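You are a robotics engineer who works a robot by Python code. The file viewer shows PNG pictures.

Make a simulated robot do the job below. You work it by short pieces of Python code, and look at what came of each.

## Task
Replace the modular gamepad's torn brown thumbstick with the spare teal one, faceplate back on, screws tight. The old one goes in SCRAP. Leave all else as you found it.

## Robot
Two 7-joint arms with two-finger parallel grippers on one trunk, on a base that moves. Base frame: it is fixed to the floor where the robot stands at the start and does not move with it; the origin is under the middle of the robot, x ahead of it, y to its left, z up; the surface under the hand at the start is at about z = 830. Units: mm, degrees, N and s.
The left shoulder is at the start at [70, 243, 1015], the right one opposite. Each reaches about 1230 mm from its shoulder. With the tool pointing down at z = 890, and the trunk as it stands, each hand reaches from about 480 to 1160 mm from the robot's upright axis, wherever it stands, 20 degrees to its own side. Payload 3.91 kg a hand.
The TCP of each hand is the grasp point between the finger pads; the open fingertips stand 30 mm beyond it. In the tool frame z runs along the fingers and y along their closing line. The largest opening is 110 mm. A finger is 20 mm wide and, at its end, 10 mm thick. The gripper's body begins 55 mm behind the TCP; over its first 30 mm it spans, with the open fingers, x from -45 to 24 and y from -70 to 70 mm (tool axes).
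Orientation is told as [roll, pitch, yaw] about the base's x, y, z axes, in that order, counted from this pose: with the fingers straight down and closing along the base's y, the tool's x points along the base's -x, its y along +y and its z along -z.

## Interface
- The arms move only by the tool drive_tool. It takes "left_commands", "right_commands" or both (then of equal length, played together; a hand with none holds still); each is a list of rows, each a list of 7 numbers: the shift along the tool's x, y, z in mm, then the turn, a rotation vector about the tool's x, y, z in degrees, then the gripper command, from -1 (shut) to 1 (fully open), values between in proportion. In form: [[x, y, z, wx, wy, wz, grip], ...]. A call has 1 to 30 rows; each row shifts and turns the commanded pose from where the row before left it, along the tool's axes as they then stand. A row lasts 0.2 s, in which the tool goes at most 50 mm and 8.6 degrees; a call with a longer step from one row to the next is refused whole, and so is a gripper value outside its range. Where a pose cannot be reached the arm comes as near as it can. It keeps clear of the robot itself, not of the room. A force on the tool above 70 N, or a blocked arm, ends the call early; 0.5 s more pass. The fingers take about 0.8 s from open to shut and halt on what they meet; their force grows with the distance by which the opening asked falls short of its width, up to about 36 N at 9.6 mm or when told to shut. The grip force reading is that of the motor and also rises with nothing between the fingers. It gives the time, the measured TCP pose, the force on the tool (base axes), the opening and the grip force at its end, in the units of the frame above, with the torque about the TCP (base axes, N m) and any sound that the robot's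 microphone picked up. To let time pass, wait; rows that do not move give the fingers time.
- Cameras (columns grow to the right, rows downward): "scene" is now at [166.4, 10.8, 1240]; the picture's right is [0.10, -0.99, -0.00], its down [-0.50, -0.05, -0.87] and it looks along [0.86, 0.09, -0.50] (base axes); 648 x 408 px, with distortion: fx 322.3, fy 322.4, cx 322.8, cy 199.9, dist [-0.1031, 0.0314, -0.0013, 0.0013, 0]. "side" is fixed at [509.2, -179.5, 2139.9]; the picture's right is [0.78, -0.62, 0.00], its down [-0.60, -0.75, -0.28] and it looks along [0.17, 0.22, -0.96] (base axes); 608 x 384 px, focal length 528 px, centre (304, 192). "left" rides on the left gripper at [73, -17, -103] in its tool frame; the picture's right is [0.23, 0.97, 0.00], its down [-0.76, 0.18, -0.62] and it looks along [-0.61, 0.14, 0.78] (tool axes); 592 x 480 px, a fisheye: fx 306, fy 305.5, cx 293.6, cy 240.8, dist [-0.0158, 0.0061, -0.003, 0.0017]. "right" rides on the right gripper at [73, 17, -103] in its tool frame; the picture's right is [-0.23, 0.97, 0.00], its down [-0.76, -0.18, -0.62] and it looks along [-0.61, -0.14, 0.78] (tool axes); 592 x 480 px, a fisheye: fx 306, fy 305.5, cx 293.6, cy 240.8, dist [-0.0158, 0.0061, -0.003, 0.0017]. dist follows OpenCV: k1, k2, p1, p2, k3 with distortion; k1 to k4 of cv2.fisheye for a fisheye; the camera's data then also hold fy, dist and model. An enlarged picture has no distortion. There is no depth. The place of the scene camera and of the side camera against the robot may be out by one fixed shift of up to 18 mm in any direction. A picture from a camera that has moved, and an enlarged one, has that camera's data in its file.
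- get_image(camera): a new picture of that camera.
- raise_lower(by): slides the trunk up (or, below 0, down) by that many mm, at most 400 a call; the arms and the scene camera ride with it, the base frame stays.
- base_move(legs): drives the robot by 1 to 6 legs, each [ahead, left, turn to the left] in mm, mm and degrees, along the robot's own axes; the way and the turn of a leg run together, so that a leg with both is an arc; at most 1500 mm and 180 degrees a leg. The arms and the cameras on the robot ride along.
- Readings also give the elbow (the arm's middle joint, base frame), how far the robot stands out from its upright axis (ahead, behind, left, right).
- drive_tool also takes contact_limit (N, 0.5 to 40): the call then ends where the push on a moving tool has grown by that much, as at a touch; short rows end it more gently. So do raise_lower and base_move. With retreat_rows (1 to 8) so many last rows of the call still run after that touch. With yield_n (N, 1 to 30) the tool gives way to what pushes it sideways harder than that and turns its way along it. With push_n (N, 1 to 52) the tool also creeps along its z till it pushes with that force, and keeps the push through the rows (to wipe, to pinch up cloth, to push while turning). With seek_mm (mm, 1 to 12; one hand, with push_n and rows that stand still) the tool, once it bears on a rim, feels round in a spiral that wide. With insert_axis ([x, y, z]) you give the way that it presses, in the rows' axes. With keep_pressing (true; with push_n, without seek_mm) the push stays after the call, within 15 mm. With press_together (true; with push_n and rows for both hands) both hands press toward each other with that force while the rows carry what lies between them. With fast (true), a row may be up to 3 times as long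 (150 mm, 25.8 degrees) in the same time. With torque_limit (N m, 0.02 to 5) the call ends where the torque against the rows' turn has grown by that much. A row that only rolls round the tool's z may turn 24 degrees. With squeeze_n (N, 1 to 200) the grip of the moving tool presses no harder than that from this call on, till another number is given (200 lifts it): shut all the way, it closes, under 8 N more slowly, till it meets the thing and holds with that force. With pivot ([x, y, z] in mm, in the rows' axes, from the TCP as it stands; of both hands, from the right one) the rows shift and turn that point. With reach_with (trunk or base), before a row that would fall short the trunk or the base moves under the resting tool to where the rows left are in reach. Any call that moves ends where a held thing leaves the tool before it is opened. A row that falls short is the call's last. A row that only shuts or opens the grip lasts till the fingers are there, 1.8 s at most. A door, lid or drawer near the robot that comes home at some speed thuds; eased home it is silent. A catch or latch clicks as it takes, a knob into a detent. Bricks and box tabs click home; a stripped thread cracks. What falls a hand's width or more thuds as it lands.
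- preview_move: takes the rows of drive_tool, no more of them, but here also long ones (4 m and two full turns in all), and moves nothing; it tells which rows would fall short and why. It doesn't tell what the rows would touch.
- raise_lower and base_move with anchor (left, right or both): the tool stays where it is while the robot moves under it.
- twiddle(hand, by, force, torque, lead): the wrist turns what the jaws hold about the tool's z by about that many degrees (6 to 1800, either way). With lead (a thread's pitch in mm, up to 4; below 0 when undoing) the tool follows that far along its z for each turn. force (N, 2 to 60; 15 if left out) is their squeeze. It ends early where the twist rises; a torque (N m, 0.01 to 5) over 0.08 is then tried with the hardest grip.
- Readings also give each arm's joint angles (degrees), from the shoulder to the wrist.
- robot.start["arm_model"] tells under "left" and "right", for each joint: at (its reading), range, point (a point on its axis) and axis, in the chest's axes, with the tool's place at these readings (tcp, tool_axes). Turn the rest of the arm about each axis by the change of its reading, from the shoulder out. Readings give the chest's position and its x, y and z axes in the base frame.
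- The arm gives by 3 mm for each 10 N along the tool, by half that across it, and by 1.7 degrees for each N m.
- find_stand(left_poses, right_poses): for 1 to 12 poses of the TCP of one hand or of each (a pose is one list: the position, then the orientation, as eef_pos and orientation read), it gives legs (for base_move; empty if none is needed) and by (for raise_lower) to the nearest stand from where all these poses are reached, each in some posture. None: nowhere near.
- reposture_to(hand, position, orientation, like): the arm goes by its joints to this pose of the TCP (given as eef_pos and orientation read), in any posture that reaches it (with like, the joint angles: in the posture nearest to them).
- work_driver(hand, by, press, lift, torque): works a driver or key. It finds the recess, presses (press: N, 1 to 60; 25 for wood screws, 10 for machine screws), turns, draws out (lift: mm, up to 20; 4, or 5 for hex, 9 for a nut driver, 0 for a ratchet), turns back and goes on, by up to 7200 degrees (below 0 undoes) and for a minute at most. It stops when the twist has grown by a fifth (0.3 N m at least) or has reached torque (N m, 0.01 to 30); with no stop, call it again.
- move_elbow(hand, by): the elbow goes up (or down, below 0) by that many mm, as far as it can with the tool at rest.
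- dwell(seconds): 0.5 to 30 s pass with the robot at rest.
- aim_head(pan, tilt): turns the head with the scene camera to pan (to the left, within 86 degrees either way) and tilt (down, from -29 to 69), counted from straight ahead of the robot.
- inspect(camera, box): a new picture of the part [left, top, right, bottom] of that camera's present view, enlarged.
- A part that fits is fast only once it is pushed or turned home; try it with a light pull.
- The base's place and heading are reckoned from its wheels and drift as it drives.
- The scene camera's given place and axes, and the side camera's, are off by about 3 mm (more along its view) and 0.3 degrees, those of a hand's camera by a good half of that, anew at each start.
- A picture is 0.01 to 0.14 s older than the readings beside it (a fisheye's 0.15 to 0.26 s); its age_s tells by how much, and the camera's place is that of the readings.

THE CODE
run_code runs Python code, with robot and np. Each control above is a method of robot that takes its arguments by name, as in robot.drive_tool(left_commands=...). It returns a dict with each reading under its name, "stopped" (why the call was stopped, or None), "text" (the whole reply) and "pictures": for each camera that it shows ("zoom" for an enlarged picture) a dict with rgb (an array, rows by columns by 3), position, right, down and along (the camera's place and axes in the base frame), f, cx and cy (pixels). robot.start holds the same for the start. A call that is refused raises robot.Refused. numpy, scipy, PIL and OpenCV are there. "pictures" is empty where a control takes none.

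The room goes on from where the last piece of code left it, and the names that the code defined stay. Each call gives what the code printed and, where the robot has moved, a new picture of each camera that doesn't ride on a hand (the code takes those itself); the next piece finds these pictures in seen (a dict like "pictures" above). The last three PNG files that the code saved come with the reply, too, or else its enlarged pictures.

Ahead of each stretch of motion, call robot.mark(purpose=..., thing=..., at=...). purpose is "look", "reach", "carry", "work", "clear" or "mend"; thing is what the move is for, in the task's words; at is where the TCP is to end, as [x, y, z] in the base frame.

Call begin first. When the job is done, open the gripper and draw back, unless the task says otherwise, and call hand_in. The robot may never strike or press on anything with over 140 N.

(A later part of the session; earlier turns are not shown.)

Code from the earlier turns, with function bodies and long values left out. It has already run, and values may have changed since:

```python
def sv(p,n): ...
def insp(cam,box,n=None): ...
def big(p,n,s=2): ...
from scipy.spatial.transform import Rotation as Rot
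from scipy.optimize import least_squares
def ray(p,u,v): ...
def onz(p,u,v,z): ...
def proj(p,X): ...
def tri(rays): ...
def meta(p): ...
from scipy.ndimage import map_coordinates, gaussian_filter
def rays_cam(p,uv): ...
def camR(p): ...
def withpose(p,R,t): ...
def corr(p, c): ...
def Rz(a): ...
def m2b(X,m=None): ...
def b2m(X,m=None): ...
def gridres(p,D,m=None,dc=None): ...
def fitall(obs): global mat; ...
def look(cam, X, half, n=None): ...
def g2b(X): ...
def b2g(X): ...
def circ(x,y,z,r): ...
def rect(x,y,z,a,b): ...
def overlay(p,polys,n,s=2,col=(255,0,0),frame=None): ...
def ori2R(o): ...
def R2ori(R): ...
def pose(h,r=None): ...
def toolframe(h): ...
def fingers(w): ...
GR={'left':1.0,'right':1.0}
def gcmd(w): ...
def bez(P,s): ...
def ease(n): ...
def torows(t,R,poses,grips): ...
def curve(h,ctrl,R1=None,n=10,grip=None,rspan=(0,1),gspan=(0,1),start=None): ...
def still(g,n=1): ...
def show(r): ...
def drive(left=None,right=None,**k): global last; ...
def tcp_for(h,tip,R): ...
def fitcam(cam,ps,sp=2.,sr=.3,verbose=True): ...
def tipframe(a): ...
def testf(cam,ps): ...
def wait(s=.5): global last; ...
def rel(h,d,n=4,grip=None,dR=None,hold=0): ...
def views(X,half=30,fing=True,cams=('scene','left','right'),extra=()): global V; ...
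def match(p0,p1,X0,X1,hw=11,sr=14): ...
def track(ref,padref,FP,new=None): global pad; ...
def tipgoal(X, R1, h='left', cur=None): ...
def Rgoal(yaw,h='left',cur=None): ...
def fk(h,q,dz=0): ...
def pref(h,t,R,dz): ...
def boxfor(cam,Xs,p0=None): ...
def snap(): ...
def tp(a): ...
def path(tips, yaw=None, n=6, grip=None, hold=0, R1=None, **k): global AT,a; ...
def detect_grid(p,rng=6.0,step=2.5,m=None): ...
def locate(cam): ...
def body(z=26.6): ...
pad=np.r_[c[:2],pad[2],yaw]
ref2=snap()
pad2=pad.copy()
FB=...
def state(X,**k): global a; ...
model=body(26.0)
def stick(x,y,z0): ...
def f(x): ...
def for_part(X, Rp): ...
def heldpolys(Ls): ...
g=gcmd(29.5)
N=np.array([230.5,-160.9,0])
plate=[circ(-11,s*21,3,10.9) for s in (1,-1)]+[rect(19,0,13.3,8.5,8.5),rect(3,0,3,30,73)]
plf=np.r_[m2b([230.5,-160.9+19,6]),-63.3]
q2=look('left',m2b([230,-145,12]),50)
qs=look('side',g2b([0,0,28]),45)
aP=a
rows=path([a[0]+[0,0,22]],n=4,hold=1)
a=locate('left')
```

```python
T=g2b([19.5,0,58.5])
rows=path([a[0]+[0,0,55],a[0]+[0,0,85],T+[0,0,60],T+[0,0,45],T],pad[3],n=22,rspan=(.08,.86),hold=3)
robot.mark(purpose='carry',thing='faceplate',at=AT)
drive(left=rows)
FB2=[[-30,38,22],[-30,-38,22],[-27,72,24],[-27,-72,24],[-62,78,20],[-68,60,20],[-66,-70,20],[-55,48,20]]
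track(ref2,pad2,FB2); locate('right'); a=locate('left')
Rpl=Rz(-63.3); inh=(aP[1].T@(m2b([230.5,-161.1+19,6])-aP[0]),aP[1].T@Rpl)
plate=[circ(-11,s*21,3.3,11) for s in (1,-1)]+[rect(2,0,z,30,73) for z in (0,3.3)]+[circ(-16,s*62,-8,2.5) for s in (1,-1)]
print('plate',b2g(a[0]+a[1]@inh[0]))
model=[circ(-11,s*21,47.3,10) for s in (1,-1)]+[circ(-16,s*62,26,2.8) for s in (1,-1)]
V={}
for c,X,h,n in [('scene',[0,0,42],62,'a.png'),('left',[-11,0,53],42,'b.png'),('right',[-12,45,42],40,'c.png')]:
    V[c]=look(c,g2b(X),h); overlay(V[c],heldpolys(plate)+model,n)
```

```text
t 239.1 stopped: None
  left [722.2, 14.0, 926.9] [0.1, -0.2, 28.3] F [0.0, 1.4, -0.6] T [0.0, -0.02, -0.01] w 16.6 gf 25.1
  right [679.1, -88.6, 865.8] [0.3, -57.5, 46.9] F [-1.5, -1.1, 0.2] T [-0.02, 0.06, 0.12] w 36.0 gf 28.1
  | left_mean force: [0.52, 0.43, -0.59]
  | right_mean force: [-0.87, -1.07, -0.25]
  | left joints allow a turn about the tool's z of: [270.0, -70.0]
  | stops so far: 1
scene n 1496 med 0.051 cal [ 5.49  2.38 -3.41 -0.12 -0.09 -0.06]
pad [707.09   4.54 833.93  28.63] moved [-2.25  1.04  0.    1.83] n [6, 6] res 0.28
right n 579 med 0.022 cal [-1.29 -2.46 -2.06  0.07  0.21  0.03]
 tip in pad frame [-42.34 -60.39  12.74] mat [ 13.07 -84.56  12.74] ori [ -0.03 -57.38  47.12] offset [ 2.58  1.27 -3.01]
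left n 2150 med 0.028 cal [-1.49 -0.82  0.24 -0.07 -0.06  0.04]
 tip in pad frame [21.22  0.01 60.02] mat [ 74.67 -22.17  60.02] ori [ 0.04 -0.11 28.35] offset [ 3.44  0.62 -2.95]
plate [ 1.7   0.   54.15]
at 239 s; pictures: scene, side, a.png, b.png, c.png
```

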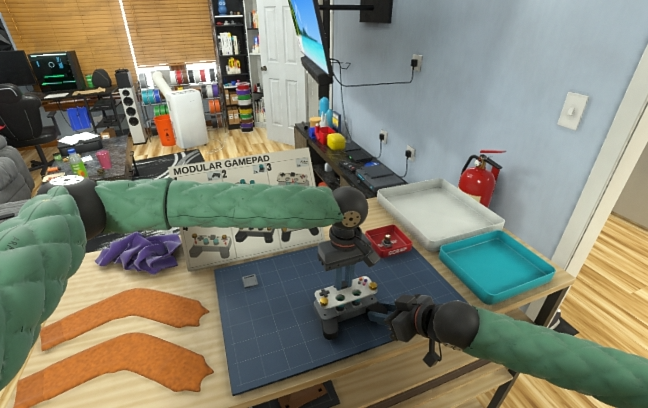

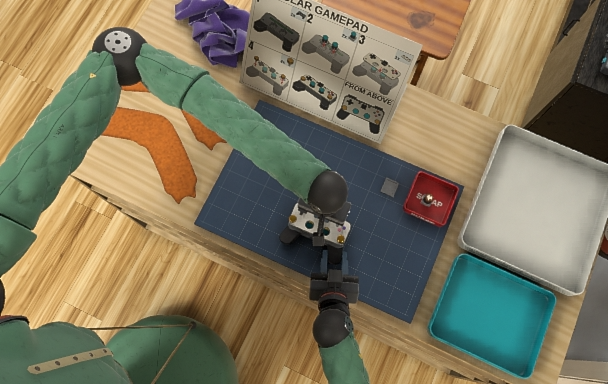

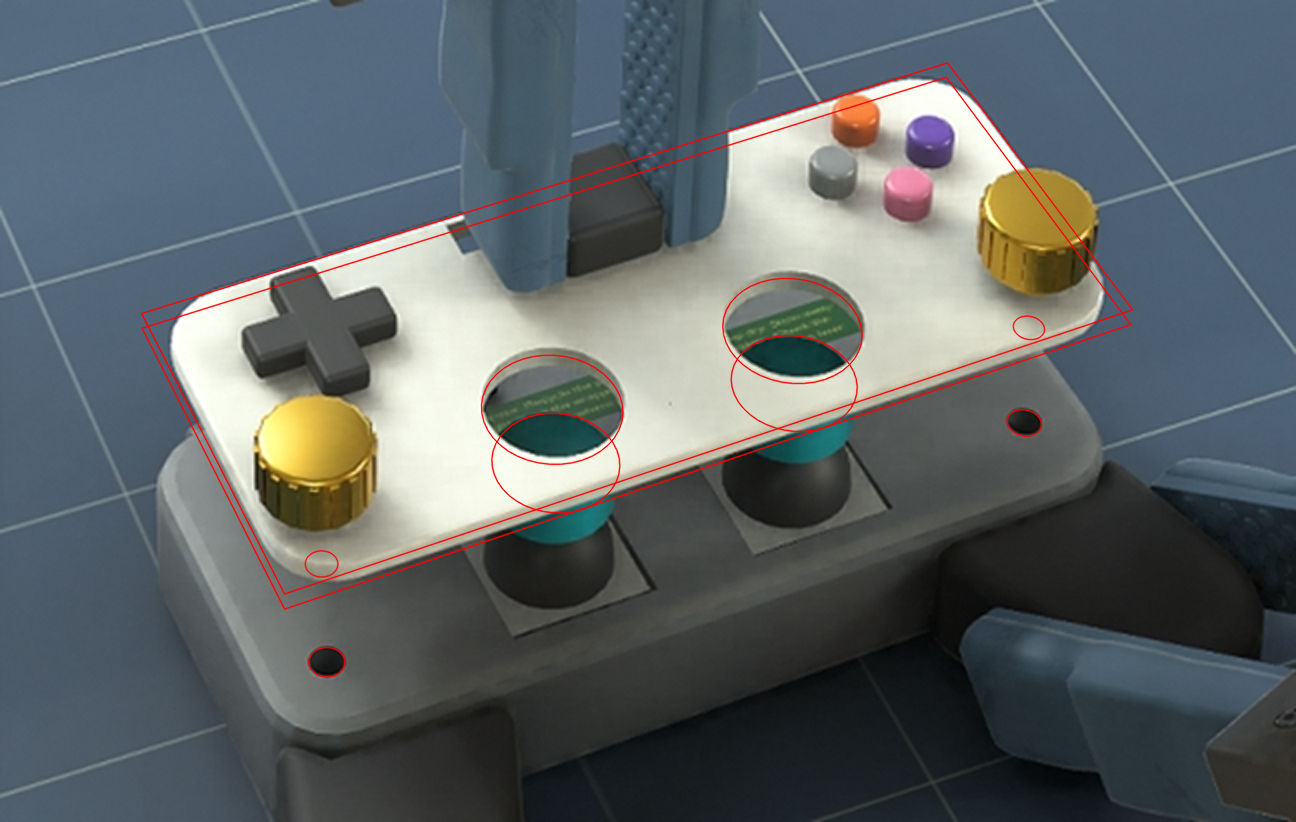

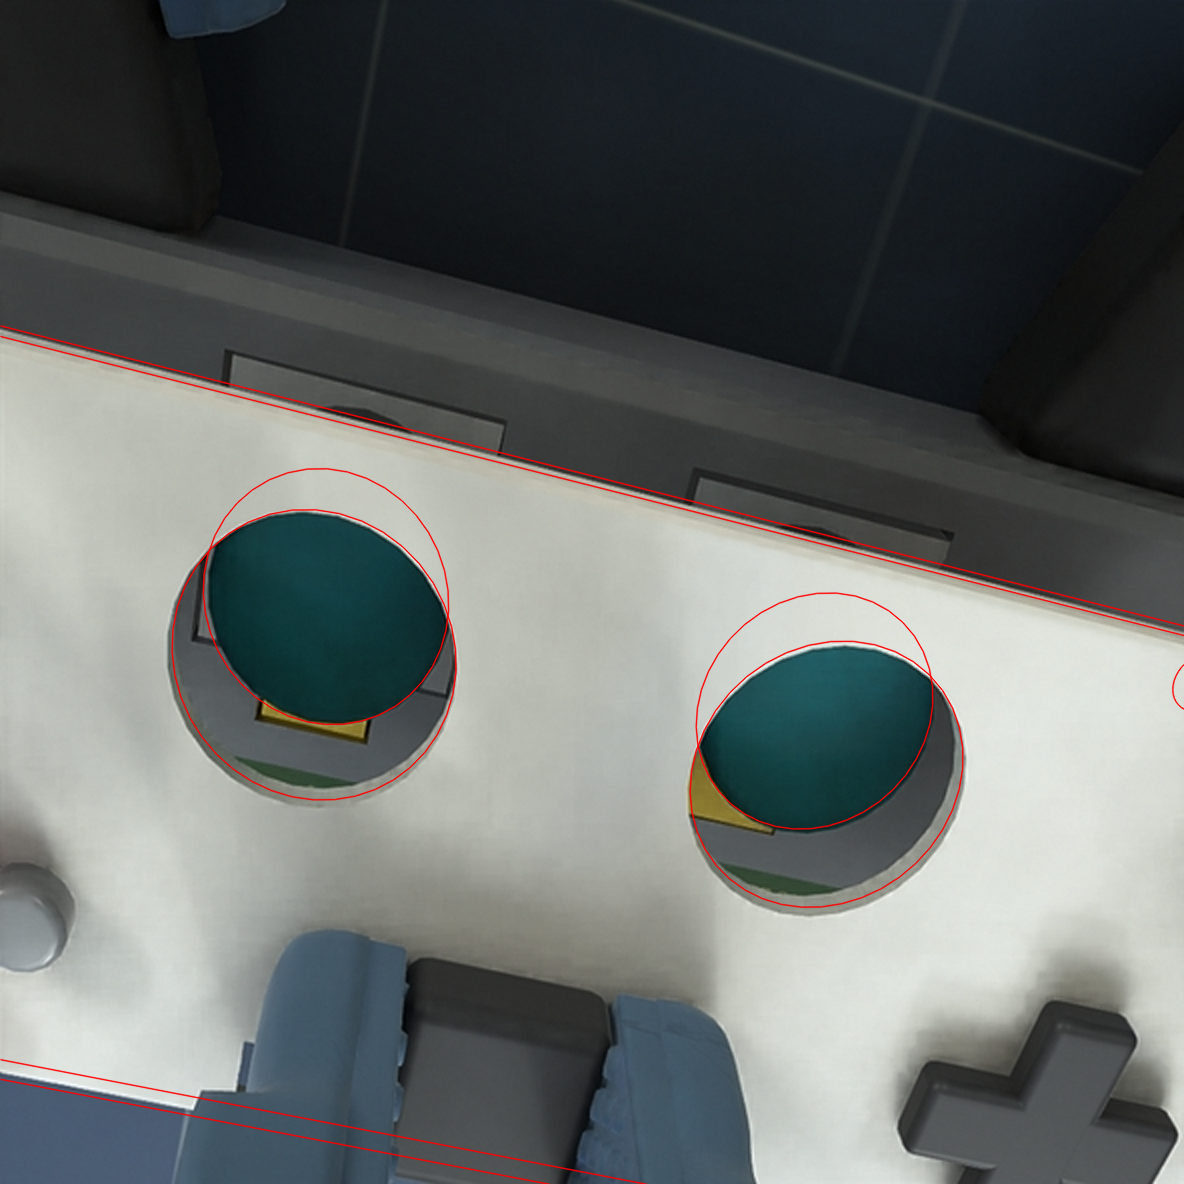

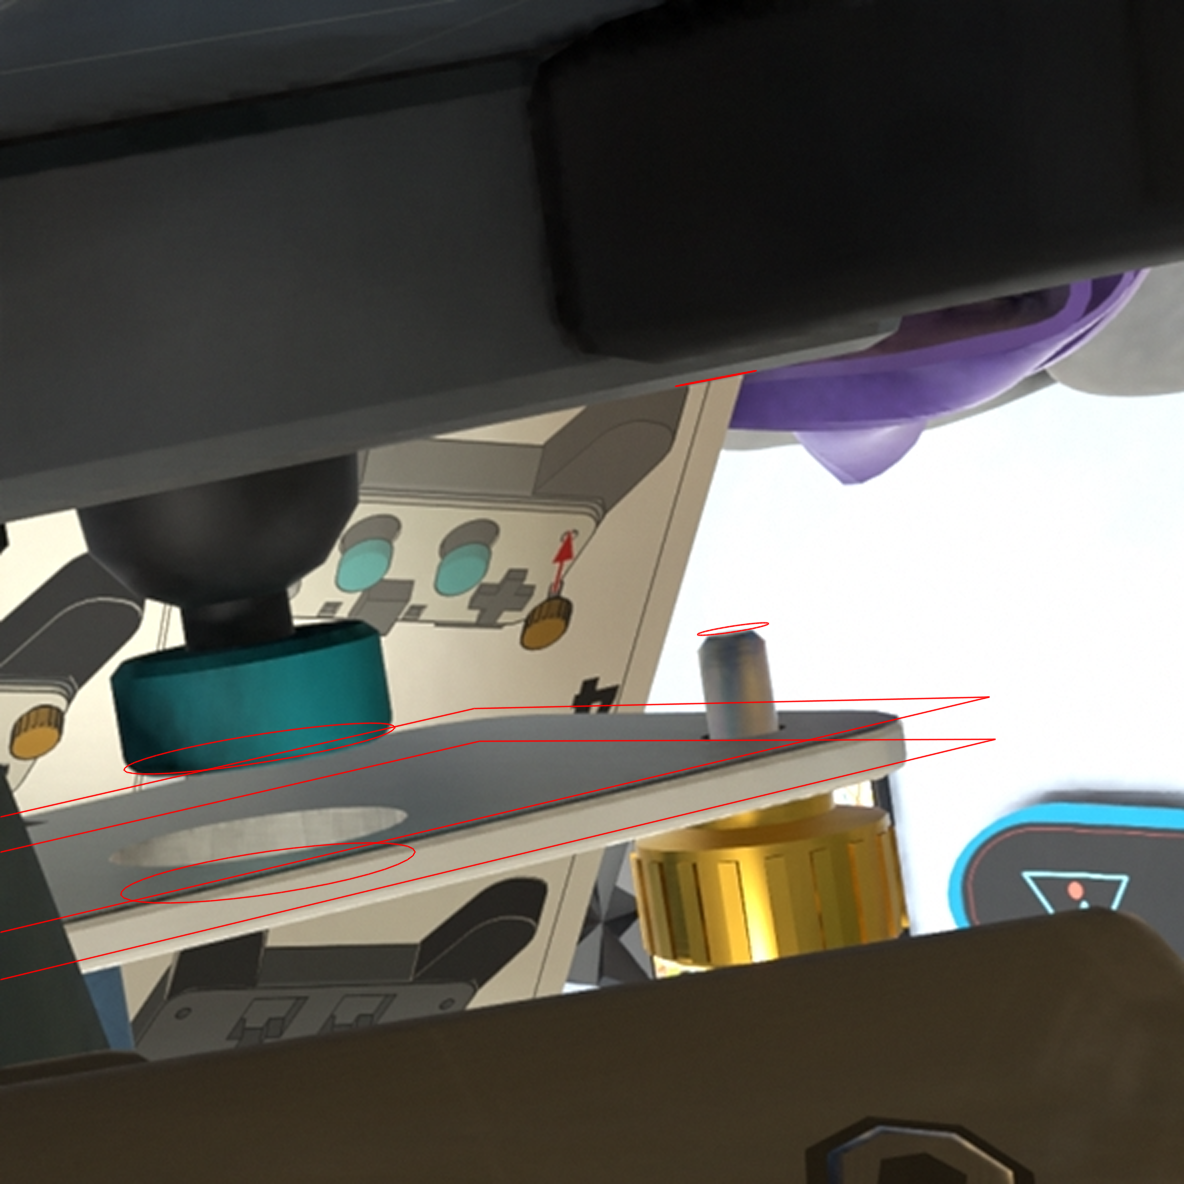

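```python
print([b2g(onz(V['scene'],u/2,v/2,pad[2]+26)) for u,v in [(326.5,661.5),(1024,423)]])
def hole_edges(p,org,Rp):
    g=gaussian_filter(p['rgb'].astype(float)[...,0],.5); E=[]
    for s in (1,-1):
        for t in np.linspace(0,2*np.pi,48,endpoint=False):
            rs=np.linspace(13,9.5,71); X=np.c_[-11+rs*np.cos(t),s*21+rs*np.sin(t),np.full(71,4.)]
            uv=proj(p,X@Rp.T+org); pr=map_coordinates(g,[uv[:,1]-.5,uv[:,0]-.5],order=1)
            w=pr[:8].mean()
            if pr[:8].std()>4 or w<130: continue
            d=-np.gradient(pr); k=np.where(pr<w-14)[0]
            if not len(k): continue
            j=k[0]
            while j<69 and d[j+1]>d[j]: j+=1
            while j>1 and d[j-1]>d[j]: j-=1
            E.append([s,*uv[j]])
    return np.array(E)
def fitplate(org,Rp,ps):
    Es=[hole_edges(p,org,Rp) for p in ps]
    def f(x):
        R=Rz(x[3])@Rp; o=org+x[:3]; out=[]
        for p,E in zip(ps,Es):
            d=rays_cam(p,E[:,1:])@camR(p).T@R; c=(p['position']-o)@R; X=c+d*((4-c[2])/d[:,2])[:,None]
            out.append(np.hypot(X[:,0]+11,X[:,1]-21*E[:,0])-x[4])
        return np.concatenate(out)
    s=least_squares(f,[0,0,0,0,11],loss='cauchy',f_scale=.12); print('fit',s.x,[len(E) for E in Es],np.median(np.abs(s.fun)))
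    return org+s.x[:3],Rz(s.x[3])@Rp
sd=look('side',g2b([-11,0,55]),40)
org,Rp=fitplate(a[0]+a[1]@inh[0],a[1]@inh[1],[V['scene'],V['left'],sd])
print(b2g(org),Rot.from_matrix(Rz(-pad[3])@Rp).as_rotvec(degrees=True))
inh=(a[1].T@(org-a[0]),a[1].T@Rp)
plate=[circ(-11,s*21,4,11) for s in (1,-1)]+[rect(2,0,z,30,73) for z in (0,)]+[circ(-16,s*62,-8,2.5) for s in (1,-1)]+[circ(-16,s*62,17.5,9.3) for s in (1,-1)]
overlay(V['left'],heldpolys(plate)+model,'a.png')
overlay(look('left',g2b([-15,62,65]),18),heldpolys(plate),'b.png',s=1)
overlay(look('left',g2b([-15,-62,65]),18),heldpolys(plate),'c.png',s=1)
```

```text
[array([-15.85,  62.01,  26.  ]), array([-16.01, -61.94,  26.  ])]
fit [ 0.13 -0.17  0.73 -0.18 11.09] [94, 96, 76] 0.051103484363255625
[ 1.74 -0.21 54.89] [-0.19 -0.19 -0.44]
at 239 s; pictures: a.png, b.png, c.png
```

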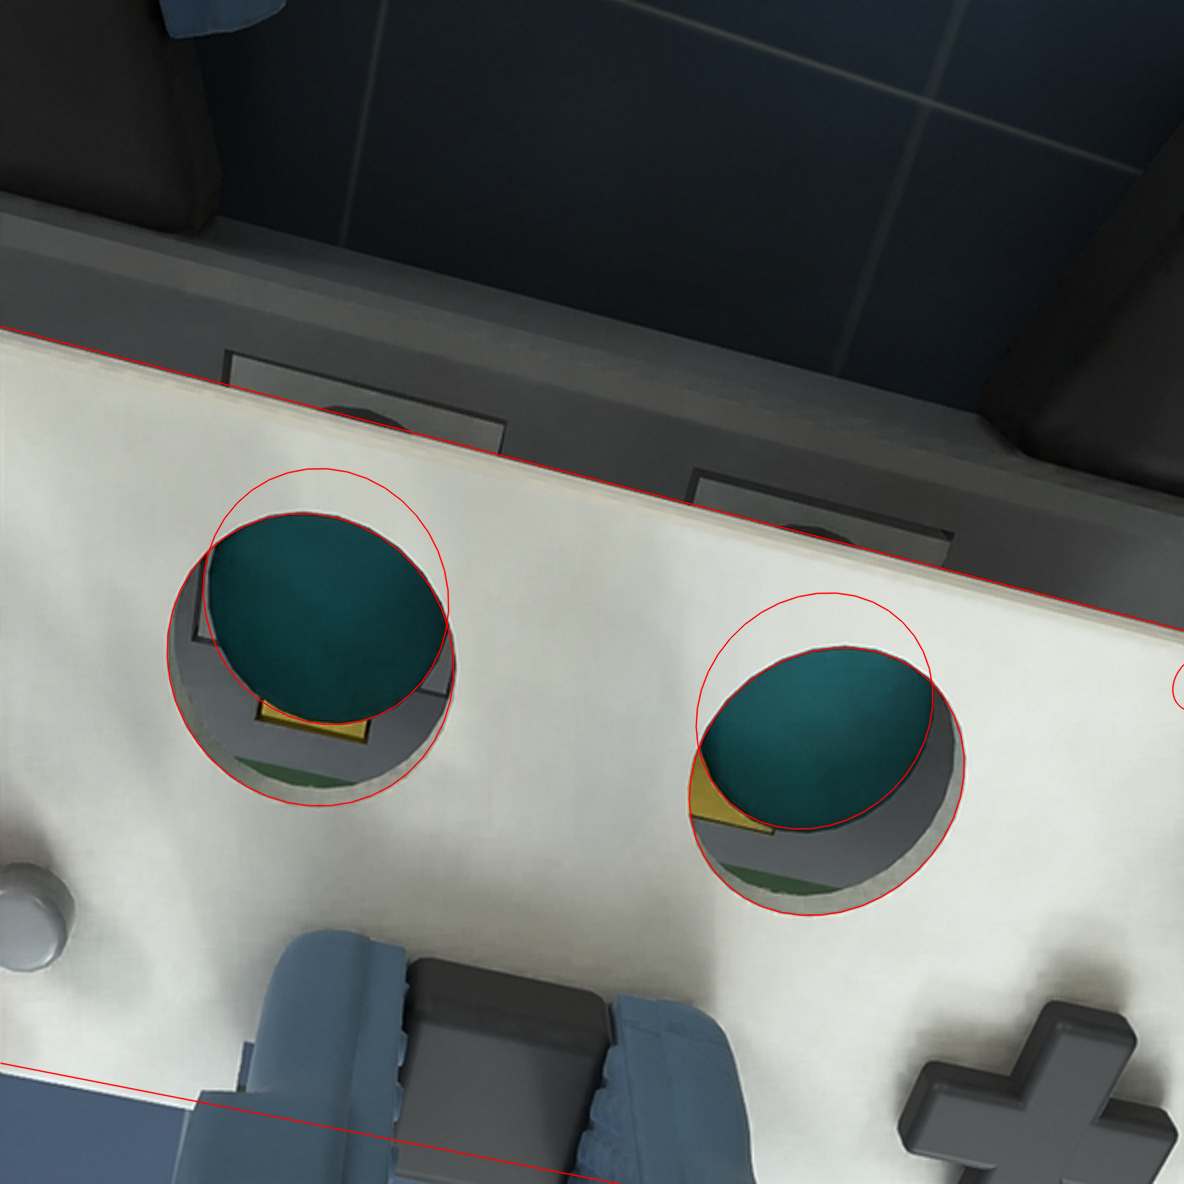

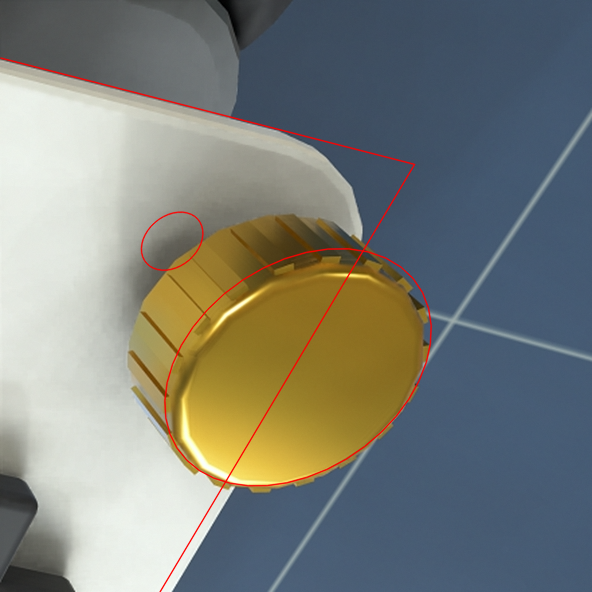

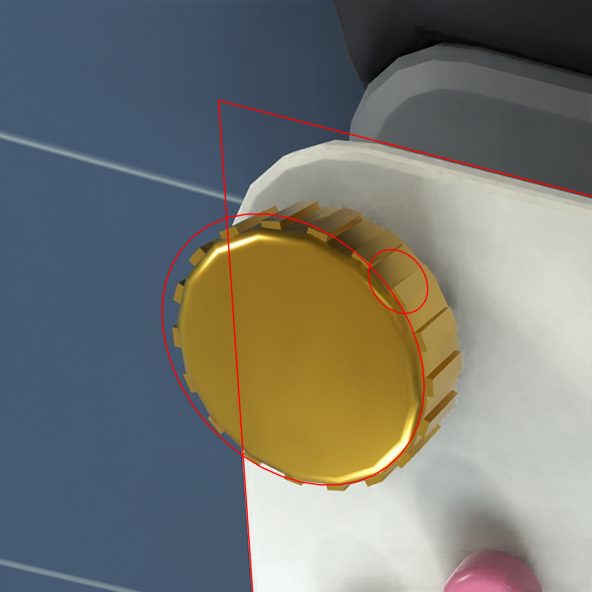

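```python
pad=np.r_[g2b([.07,.04,0]),pad[3]-0.07]
tip,Rt=for_part(g2b([0.3,0,49.5]),Rz(pad[3])); tip2,_=for_part(g2b([0.3,0,35.8]),Rz(pad[3]))
rows=path([tip+[0,0,3],tip],R1=Rt,n=3)+path([tip2],n=5,hold=3)
robot.mark(purpose='carry',thing='faceplate',at=AT)
drive(left=rows,contact_limit=4)
def platestate():
    global a,org,Rp
    locate('scene'); locate('right'); a=locate('left')
    z=b2g(a[0])[2]
    for c,X,h in [('scene',[0,0,z-5],62),('left',[-11,0,z],42),('right',[-12,48,z-6],30)]: V[c]=look(c,g2b(X),h)
    org,Rp=a[0]+a[1]@inh[0],a[1]@inh[1]
    print('plate',b2g(org),Rot.from_matrix(Rz(-pad[3])@Rp).as_rotvec(degrees=True))
    for c,n in zip(('scene','left','right'),('a.png','b.png','c.png')): overlay(V[c],heldpolys(plate)+model,n)
platestate()
```

```text
t 241.5 stopped: None
  left [722.0, 13.8, 906.4] [0.5, 0.3, 28.9] F [0.3, -0.6, -0.5] T [-0.01, 0.01, 0.03] w 16.6 gf 25.2
  right [679.0, -88.5, 865.8] [0.3, -57.5, 46.9] F [-0.2, 0.0, 0.2] T [-0.03, -0.05, 0.04] w 35.8 gf 28.3
  | left_mean force: [0.32, -0.17, -1.06]
  | right_mean force: [-0.99, -0.6, 0.21]
  | left joints allow a turn about the tool's z of: [270.0, -70.0]
  | stops so far: 1
scene n 1485 med 0.051 cal [ 5.45  2.35 -3.47 -0.12 -0.09 -0.06]
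right n 516 med 0.022 cal [-1.31 -2.52 -2.08  0.07  0.22  0.02]
 tip in pad frame [-42.36 -60.47  12.73] mat [ 13.05 -84.55  12.73] ori [ -0.04 -57.36  47.13] offset [ 2.66  1.17 -3.01]
left n 1764 med 0.029 cal [-1.99 -1.27 -0.47  0.06 -0.16  0.04]
 tip in pad frame [19.36  1.1  40.03] mat [ 72.85 -21.12  40.03] ori [ 0.32  0.37 28.84] offset [ 1.87  0.88 -2.44]
plate [-0.16  0.72 35.06] [0.08 0.29 0.11]
at 242 s; pictures: scene, side, a.png, b.png, c.png
```

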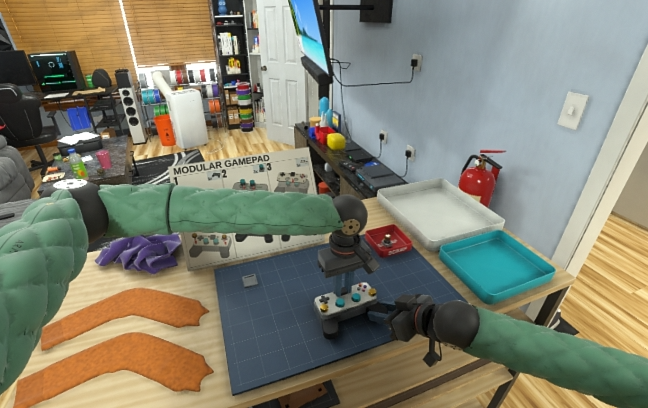

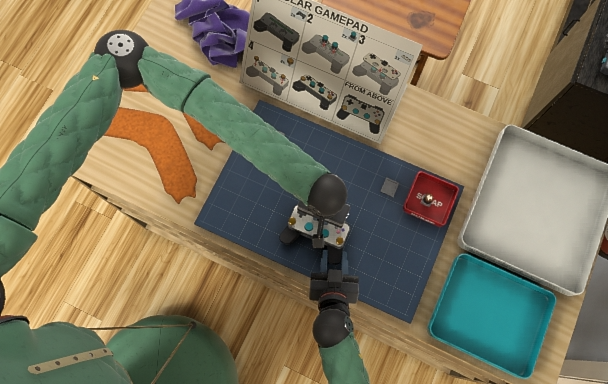

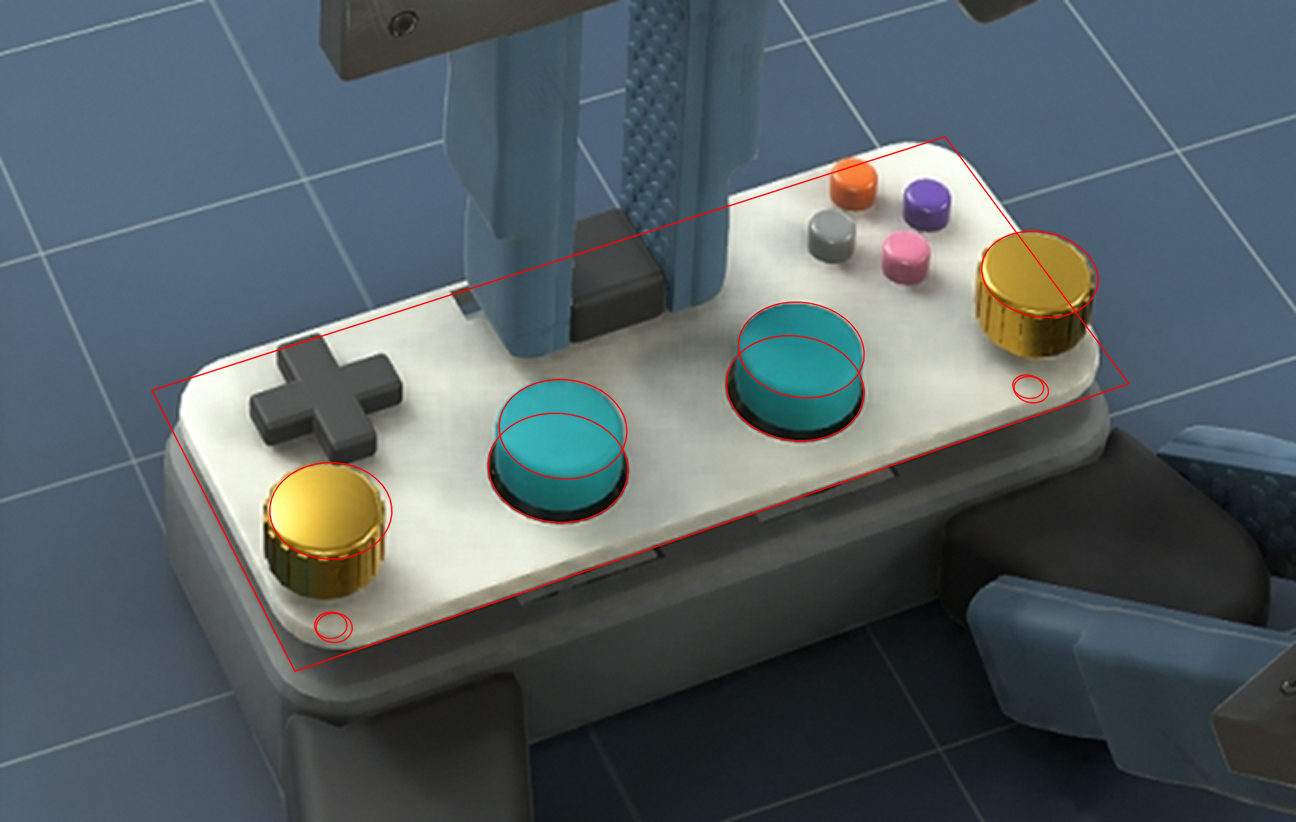

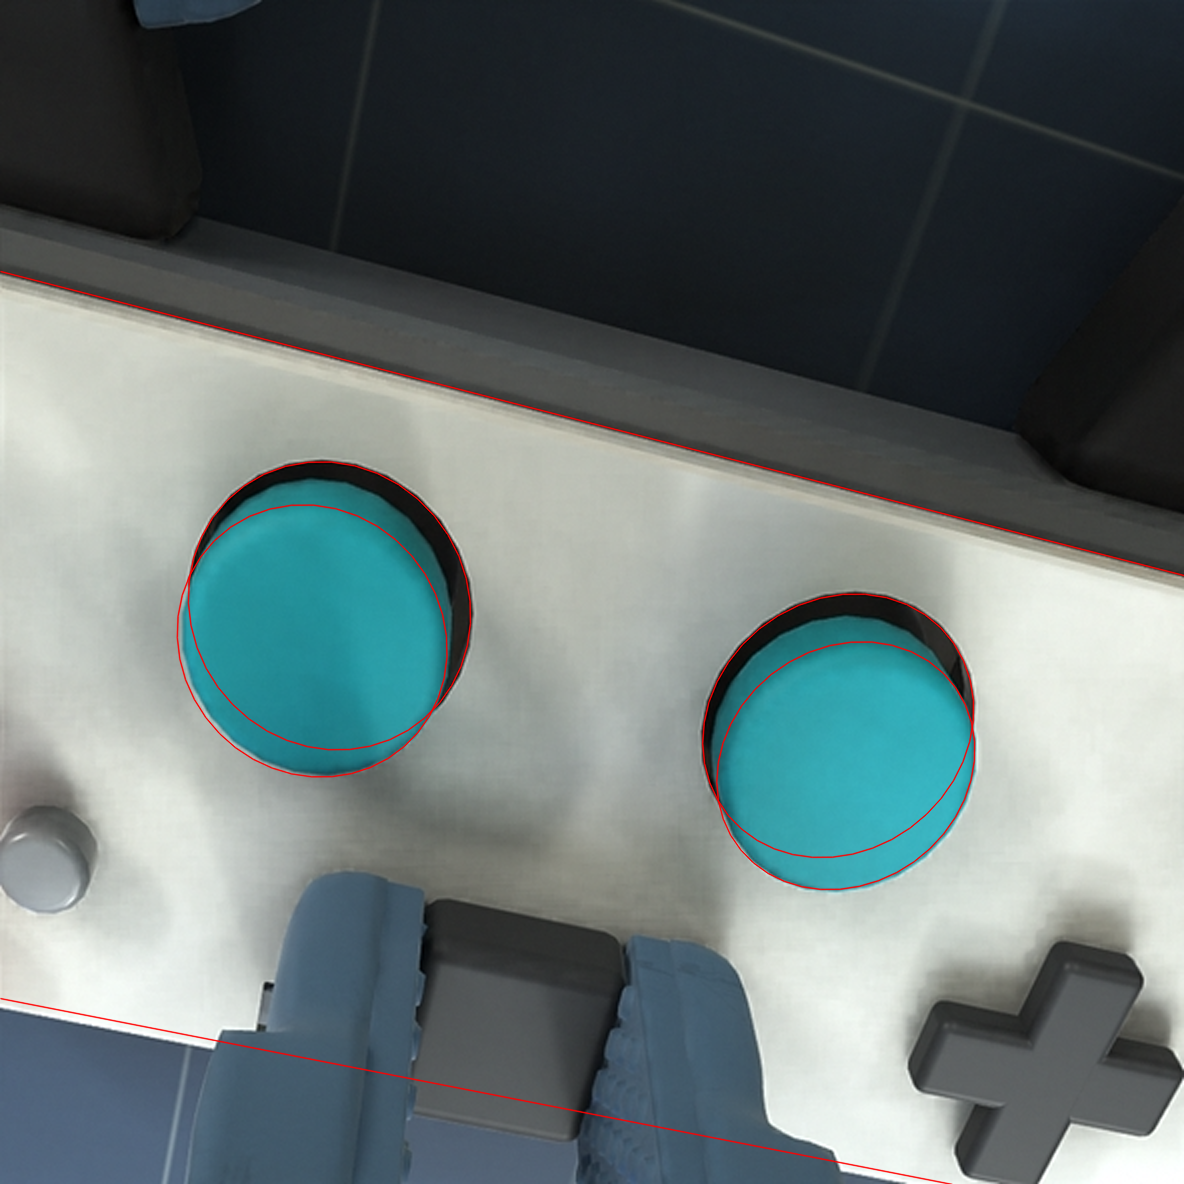

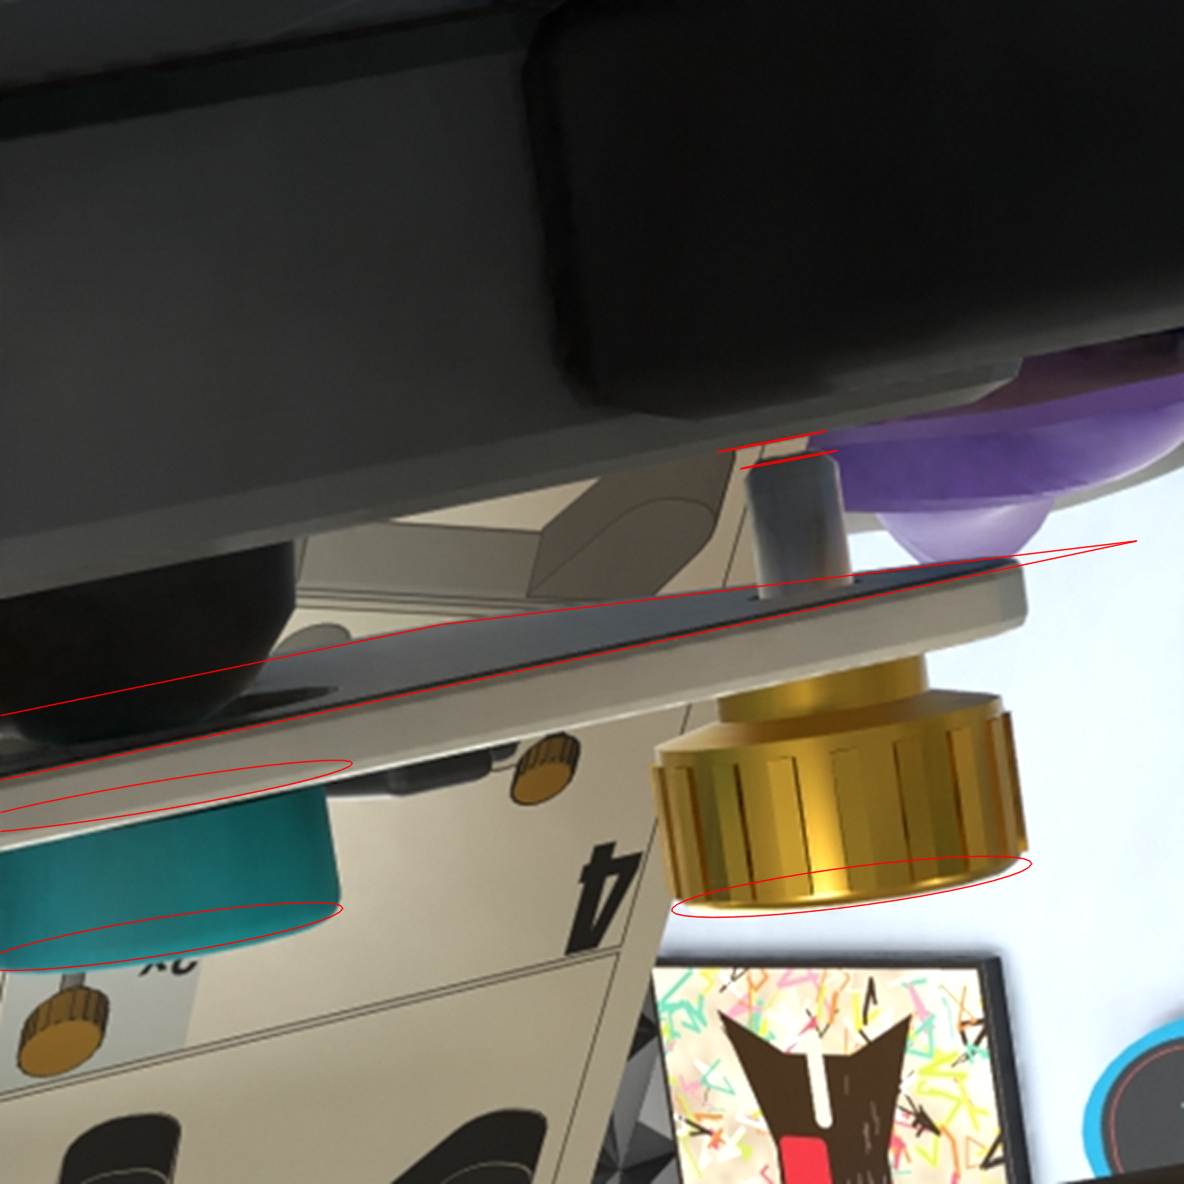

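```python
p1=a[0]+Rz(pad[3])@[0.15,-0.85,-0.2]
rows=path([p1],n=1)+path([p1+[0,0,-3.8]],n=3,hold=3)
drive(left=rows,contact_limit=4)
platestate()
```

```text
t 243.1 stopped: None
  left [720.7, 13.4, 903.3] [0.5, 0.3, 28.9] F [-0.2, 0.4, -2.1] T [-0.01, -0.01, -0.04] w 16.6 gf 25.2
  right [679.0, -88.5, 865.8] [0.3, -57.5, 46.9] F [-1.3, -1.1, -0.1] T [0.05, 0.02, 0.22] w 35.8 gf 28.3
  | left_mean force: [-0.18, -0.05, -0.91]
  | right_mean force: [-0.67, -0.69, 0.14]
  | left joints allow a turn about the tool's z of: [270.0, -70.0]
  | stops so far: 1
scene n 1480 med 0.05 cal [ 5.45  2.34 -3.45 -0.12 -0.09 -0.06]
right n 525 med 0.02 cal [-1.3  -2.5  -2.1   0.08  0.22  0.02]
 tip in pad frame [-42.38 -60.46  12.74] mat [ 13.03 -84.54  12.74] ori [ -0.04 -57.36  47.13] offset [ 2.64  1.17 -3.01]
left n 1655 med 0.027 cal [-2.06  0.07  0.31  0.04  0.02  0.06]
 tip in pad frame [18.82  0.11 35.46] mat [ 72.34 -22.12  35.46] ori [ 0.32  0.37 28.84] offset [ 3.17  0.15 -3.91]
plate [-0.71 -0.26 30.49] [0.08 0.29 0.11]
at 243 s; pictures: scene, side, a.png, b.png, c.png
```

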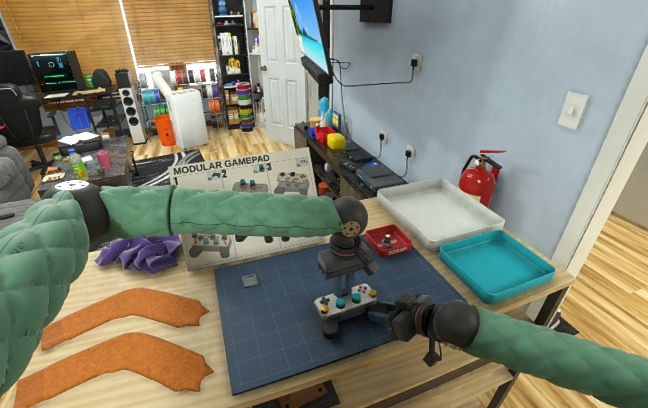

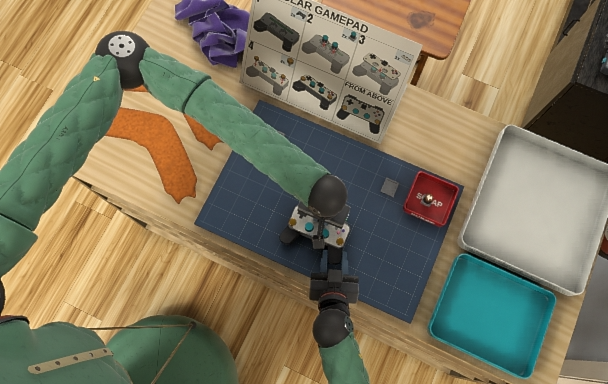

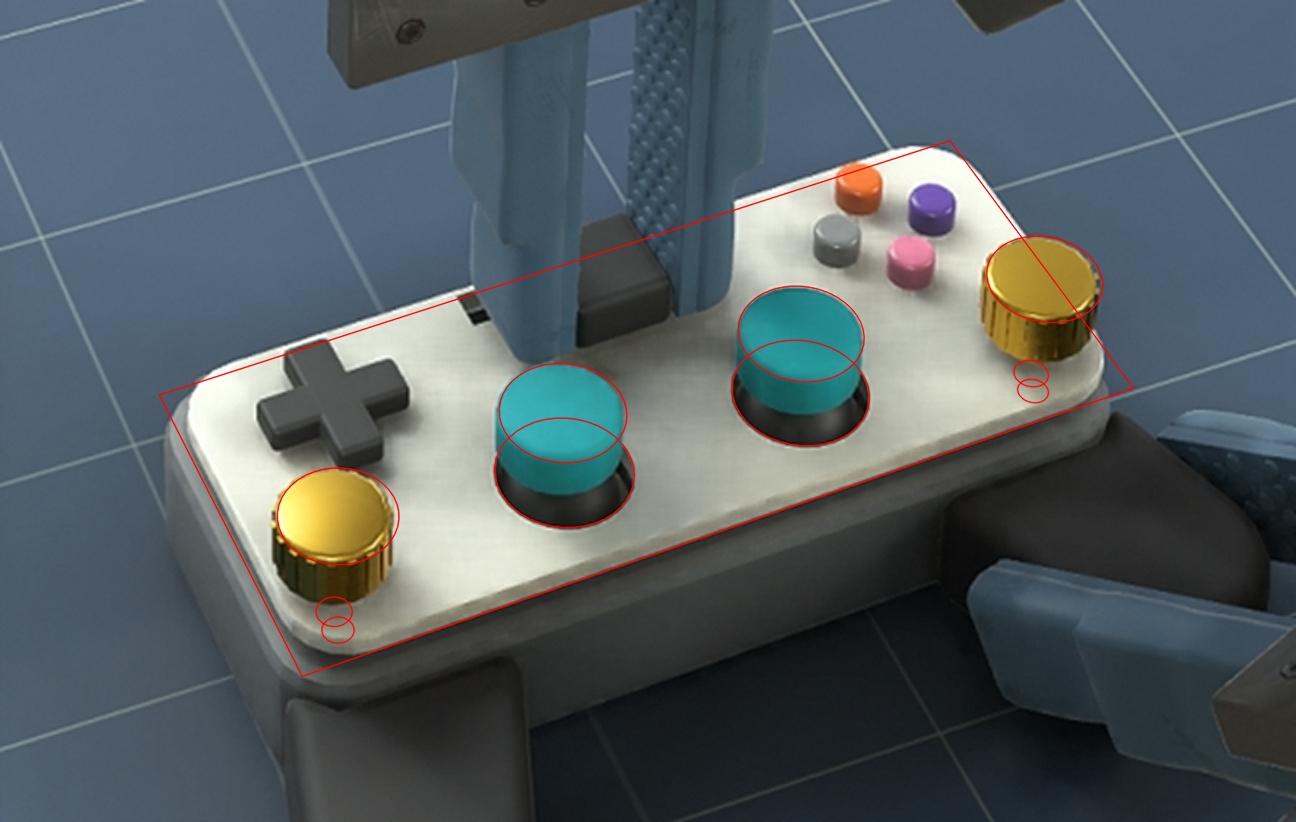

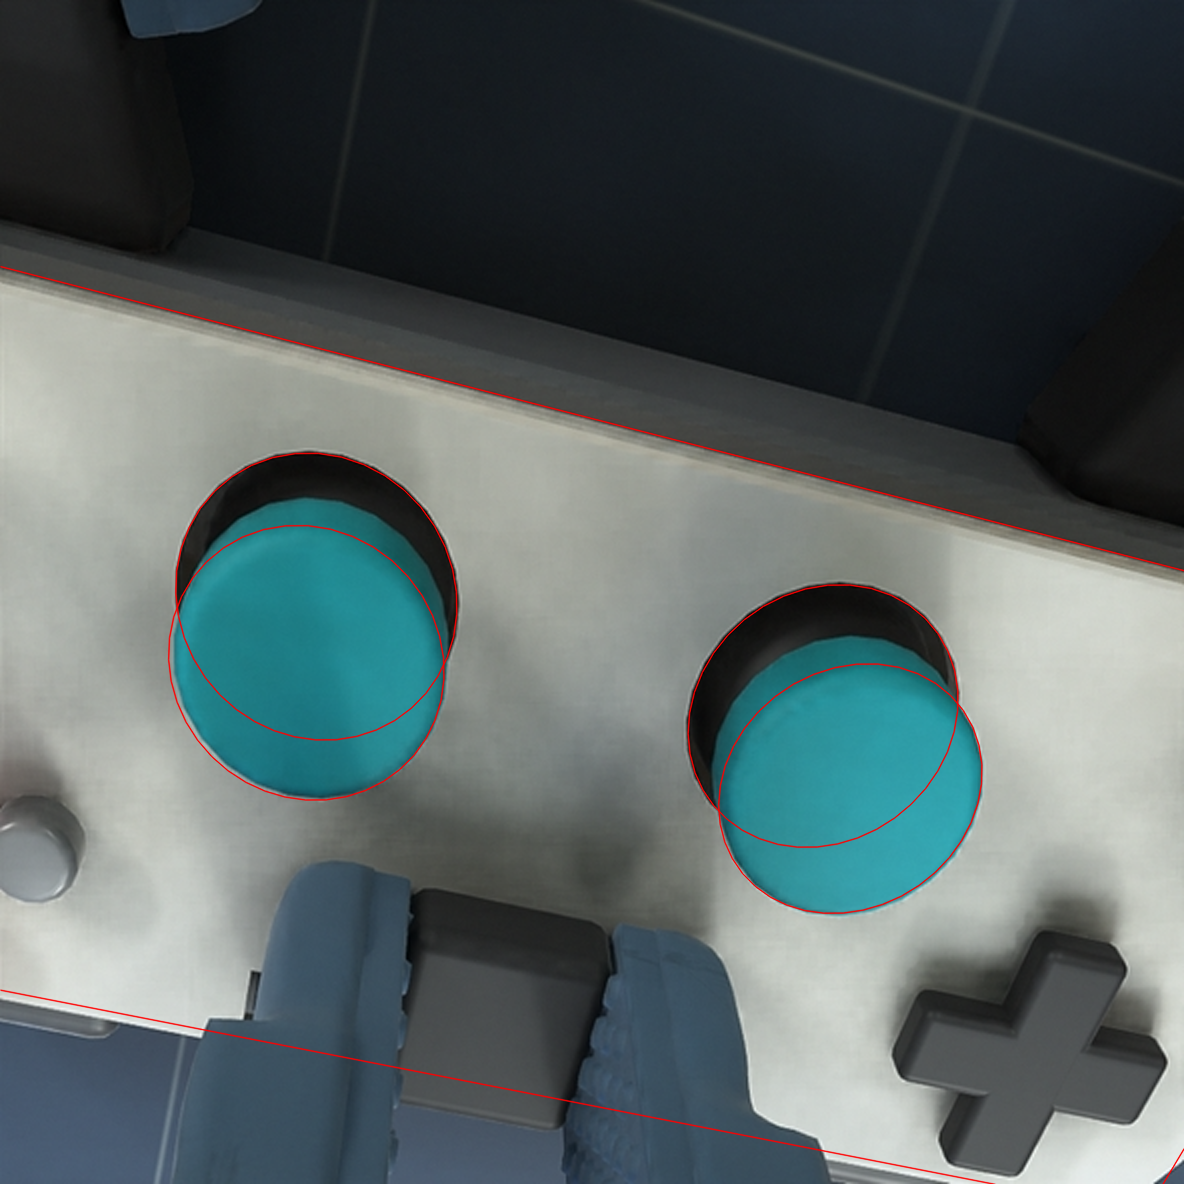

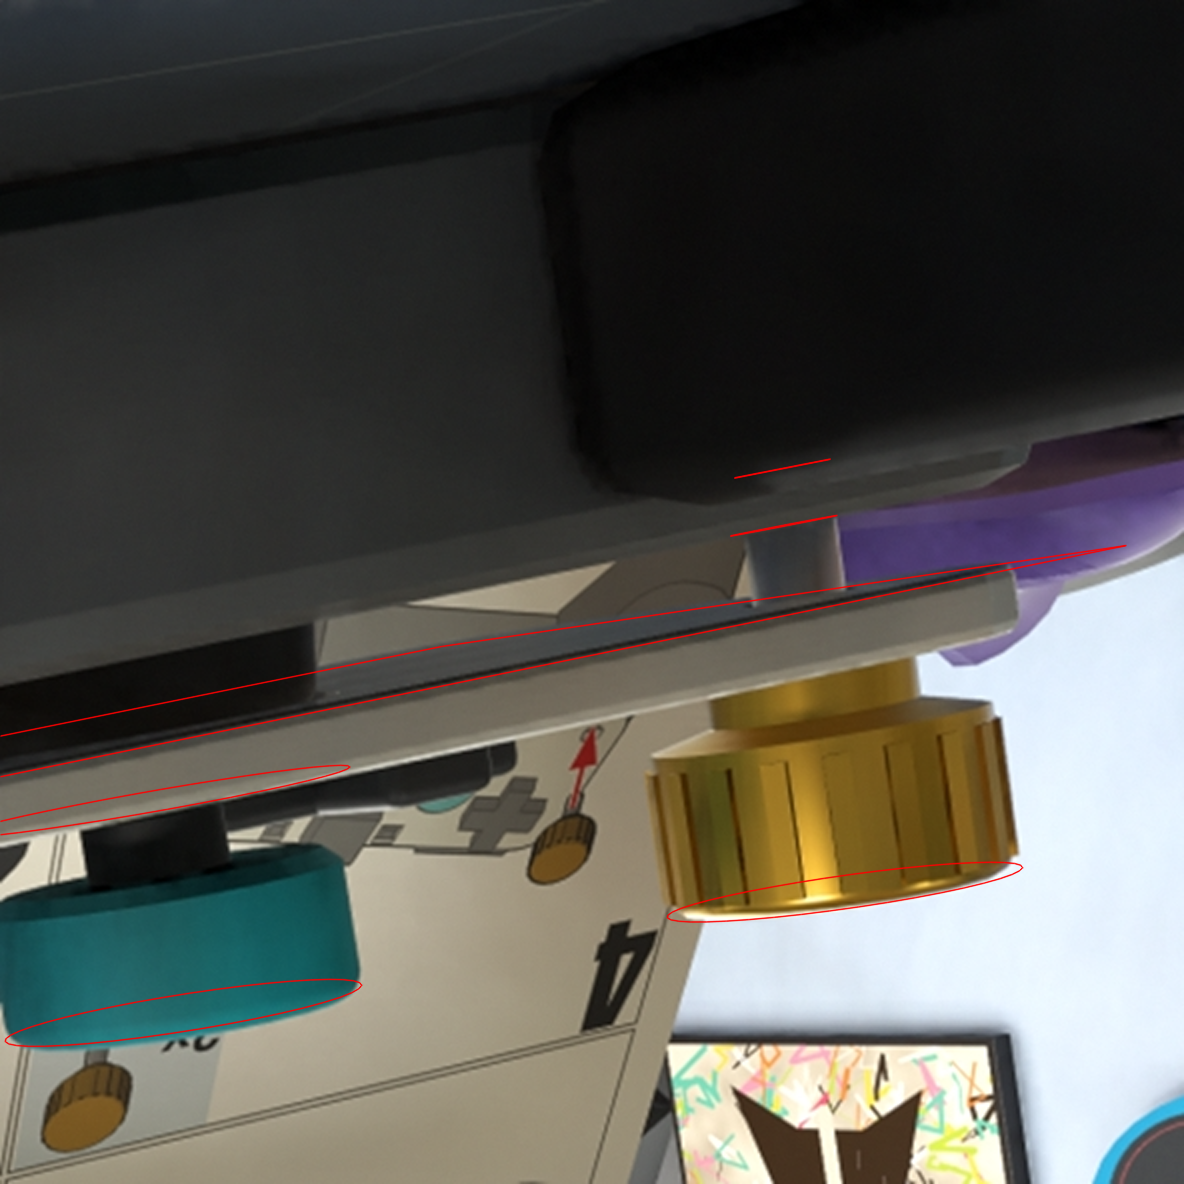

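```python
p1=a[0]+Rz(pad[3])@[0.55,0.2,-1.0]
rows=path([p1],n=1)+path([p1+[0,0,-5.8]],n=4,hold=3)
robot.mark(purpose='work',thing='faceplate',at=AT)
drive(left=rows,contact_limit=12)
platestate()
```

```text
t 244.9 stopped: None
  left [722.4, 12.6, 899.9] [0.2, 0.1, 28.8] F [0.3, 0.5, 3.3] T [0.02, -0.04, 0.0] w 16.6 gf 24.8
  right [679.0, -88.4, 865.7] [0.3, -57.5, 46.9] F [0.2, 0.5, 0.2] T [-0.06, -0.04, -0.01] w 36.0 gf 27.6
  | left_mean force: [-0.2, 0.47, 3.67]
  | right_mean force: [-0.39, -0.16, -0.1]
  | left joints allow a turn about the tool's z of: [270.0, -70.0]
  | stops so far: 1
scene n 1477 med 0.052 cal [ 5.41  2.33 -3.47 -0.11 -0.09 -0.06]
right n 471 med 0.019 cal [-1.33 -2.46 -2.11  0.07  0.22  0.03]
 tip in pad frame [-42.29 -60.31  12.74] mat [ 13.11 -84.4   12.74] ori [ -0.05 -57.38  47.15] offset [ 2.64  1.24 -2.91]
left n 1550 med 0.026 cal [-1.41  0.21 -0.22  0.04 -0.11  0.05]
 tip in pad frame [19.66  0.01 31.45] mat [ 73.18 -22.19  31.45] ori [ 0.12  0.26 28.8 ] offset [ 2.09  1.36 -4.52]
plate [ 0.14 -0.37 26.44] [-0.12  0.18  0.08]
at 245 s; pictures: scene, side, a.png, b.png, c.png
```

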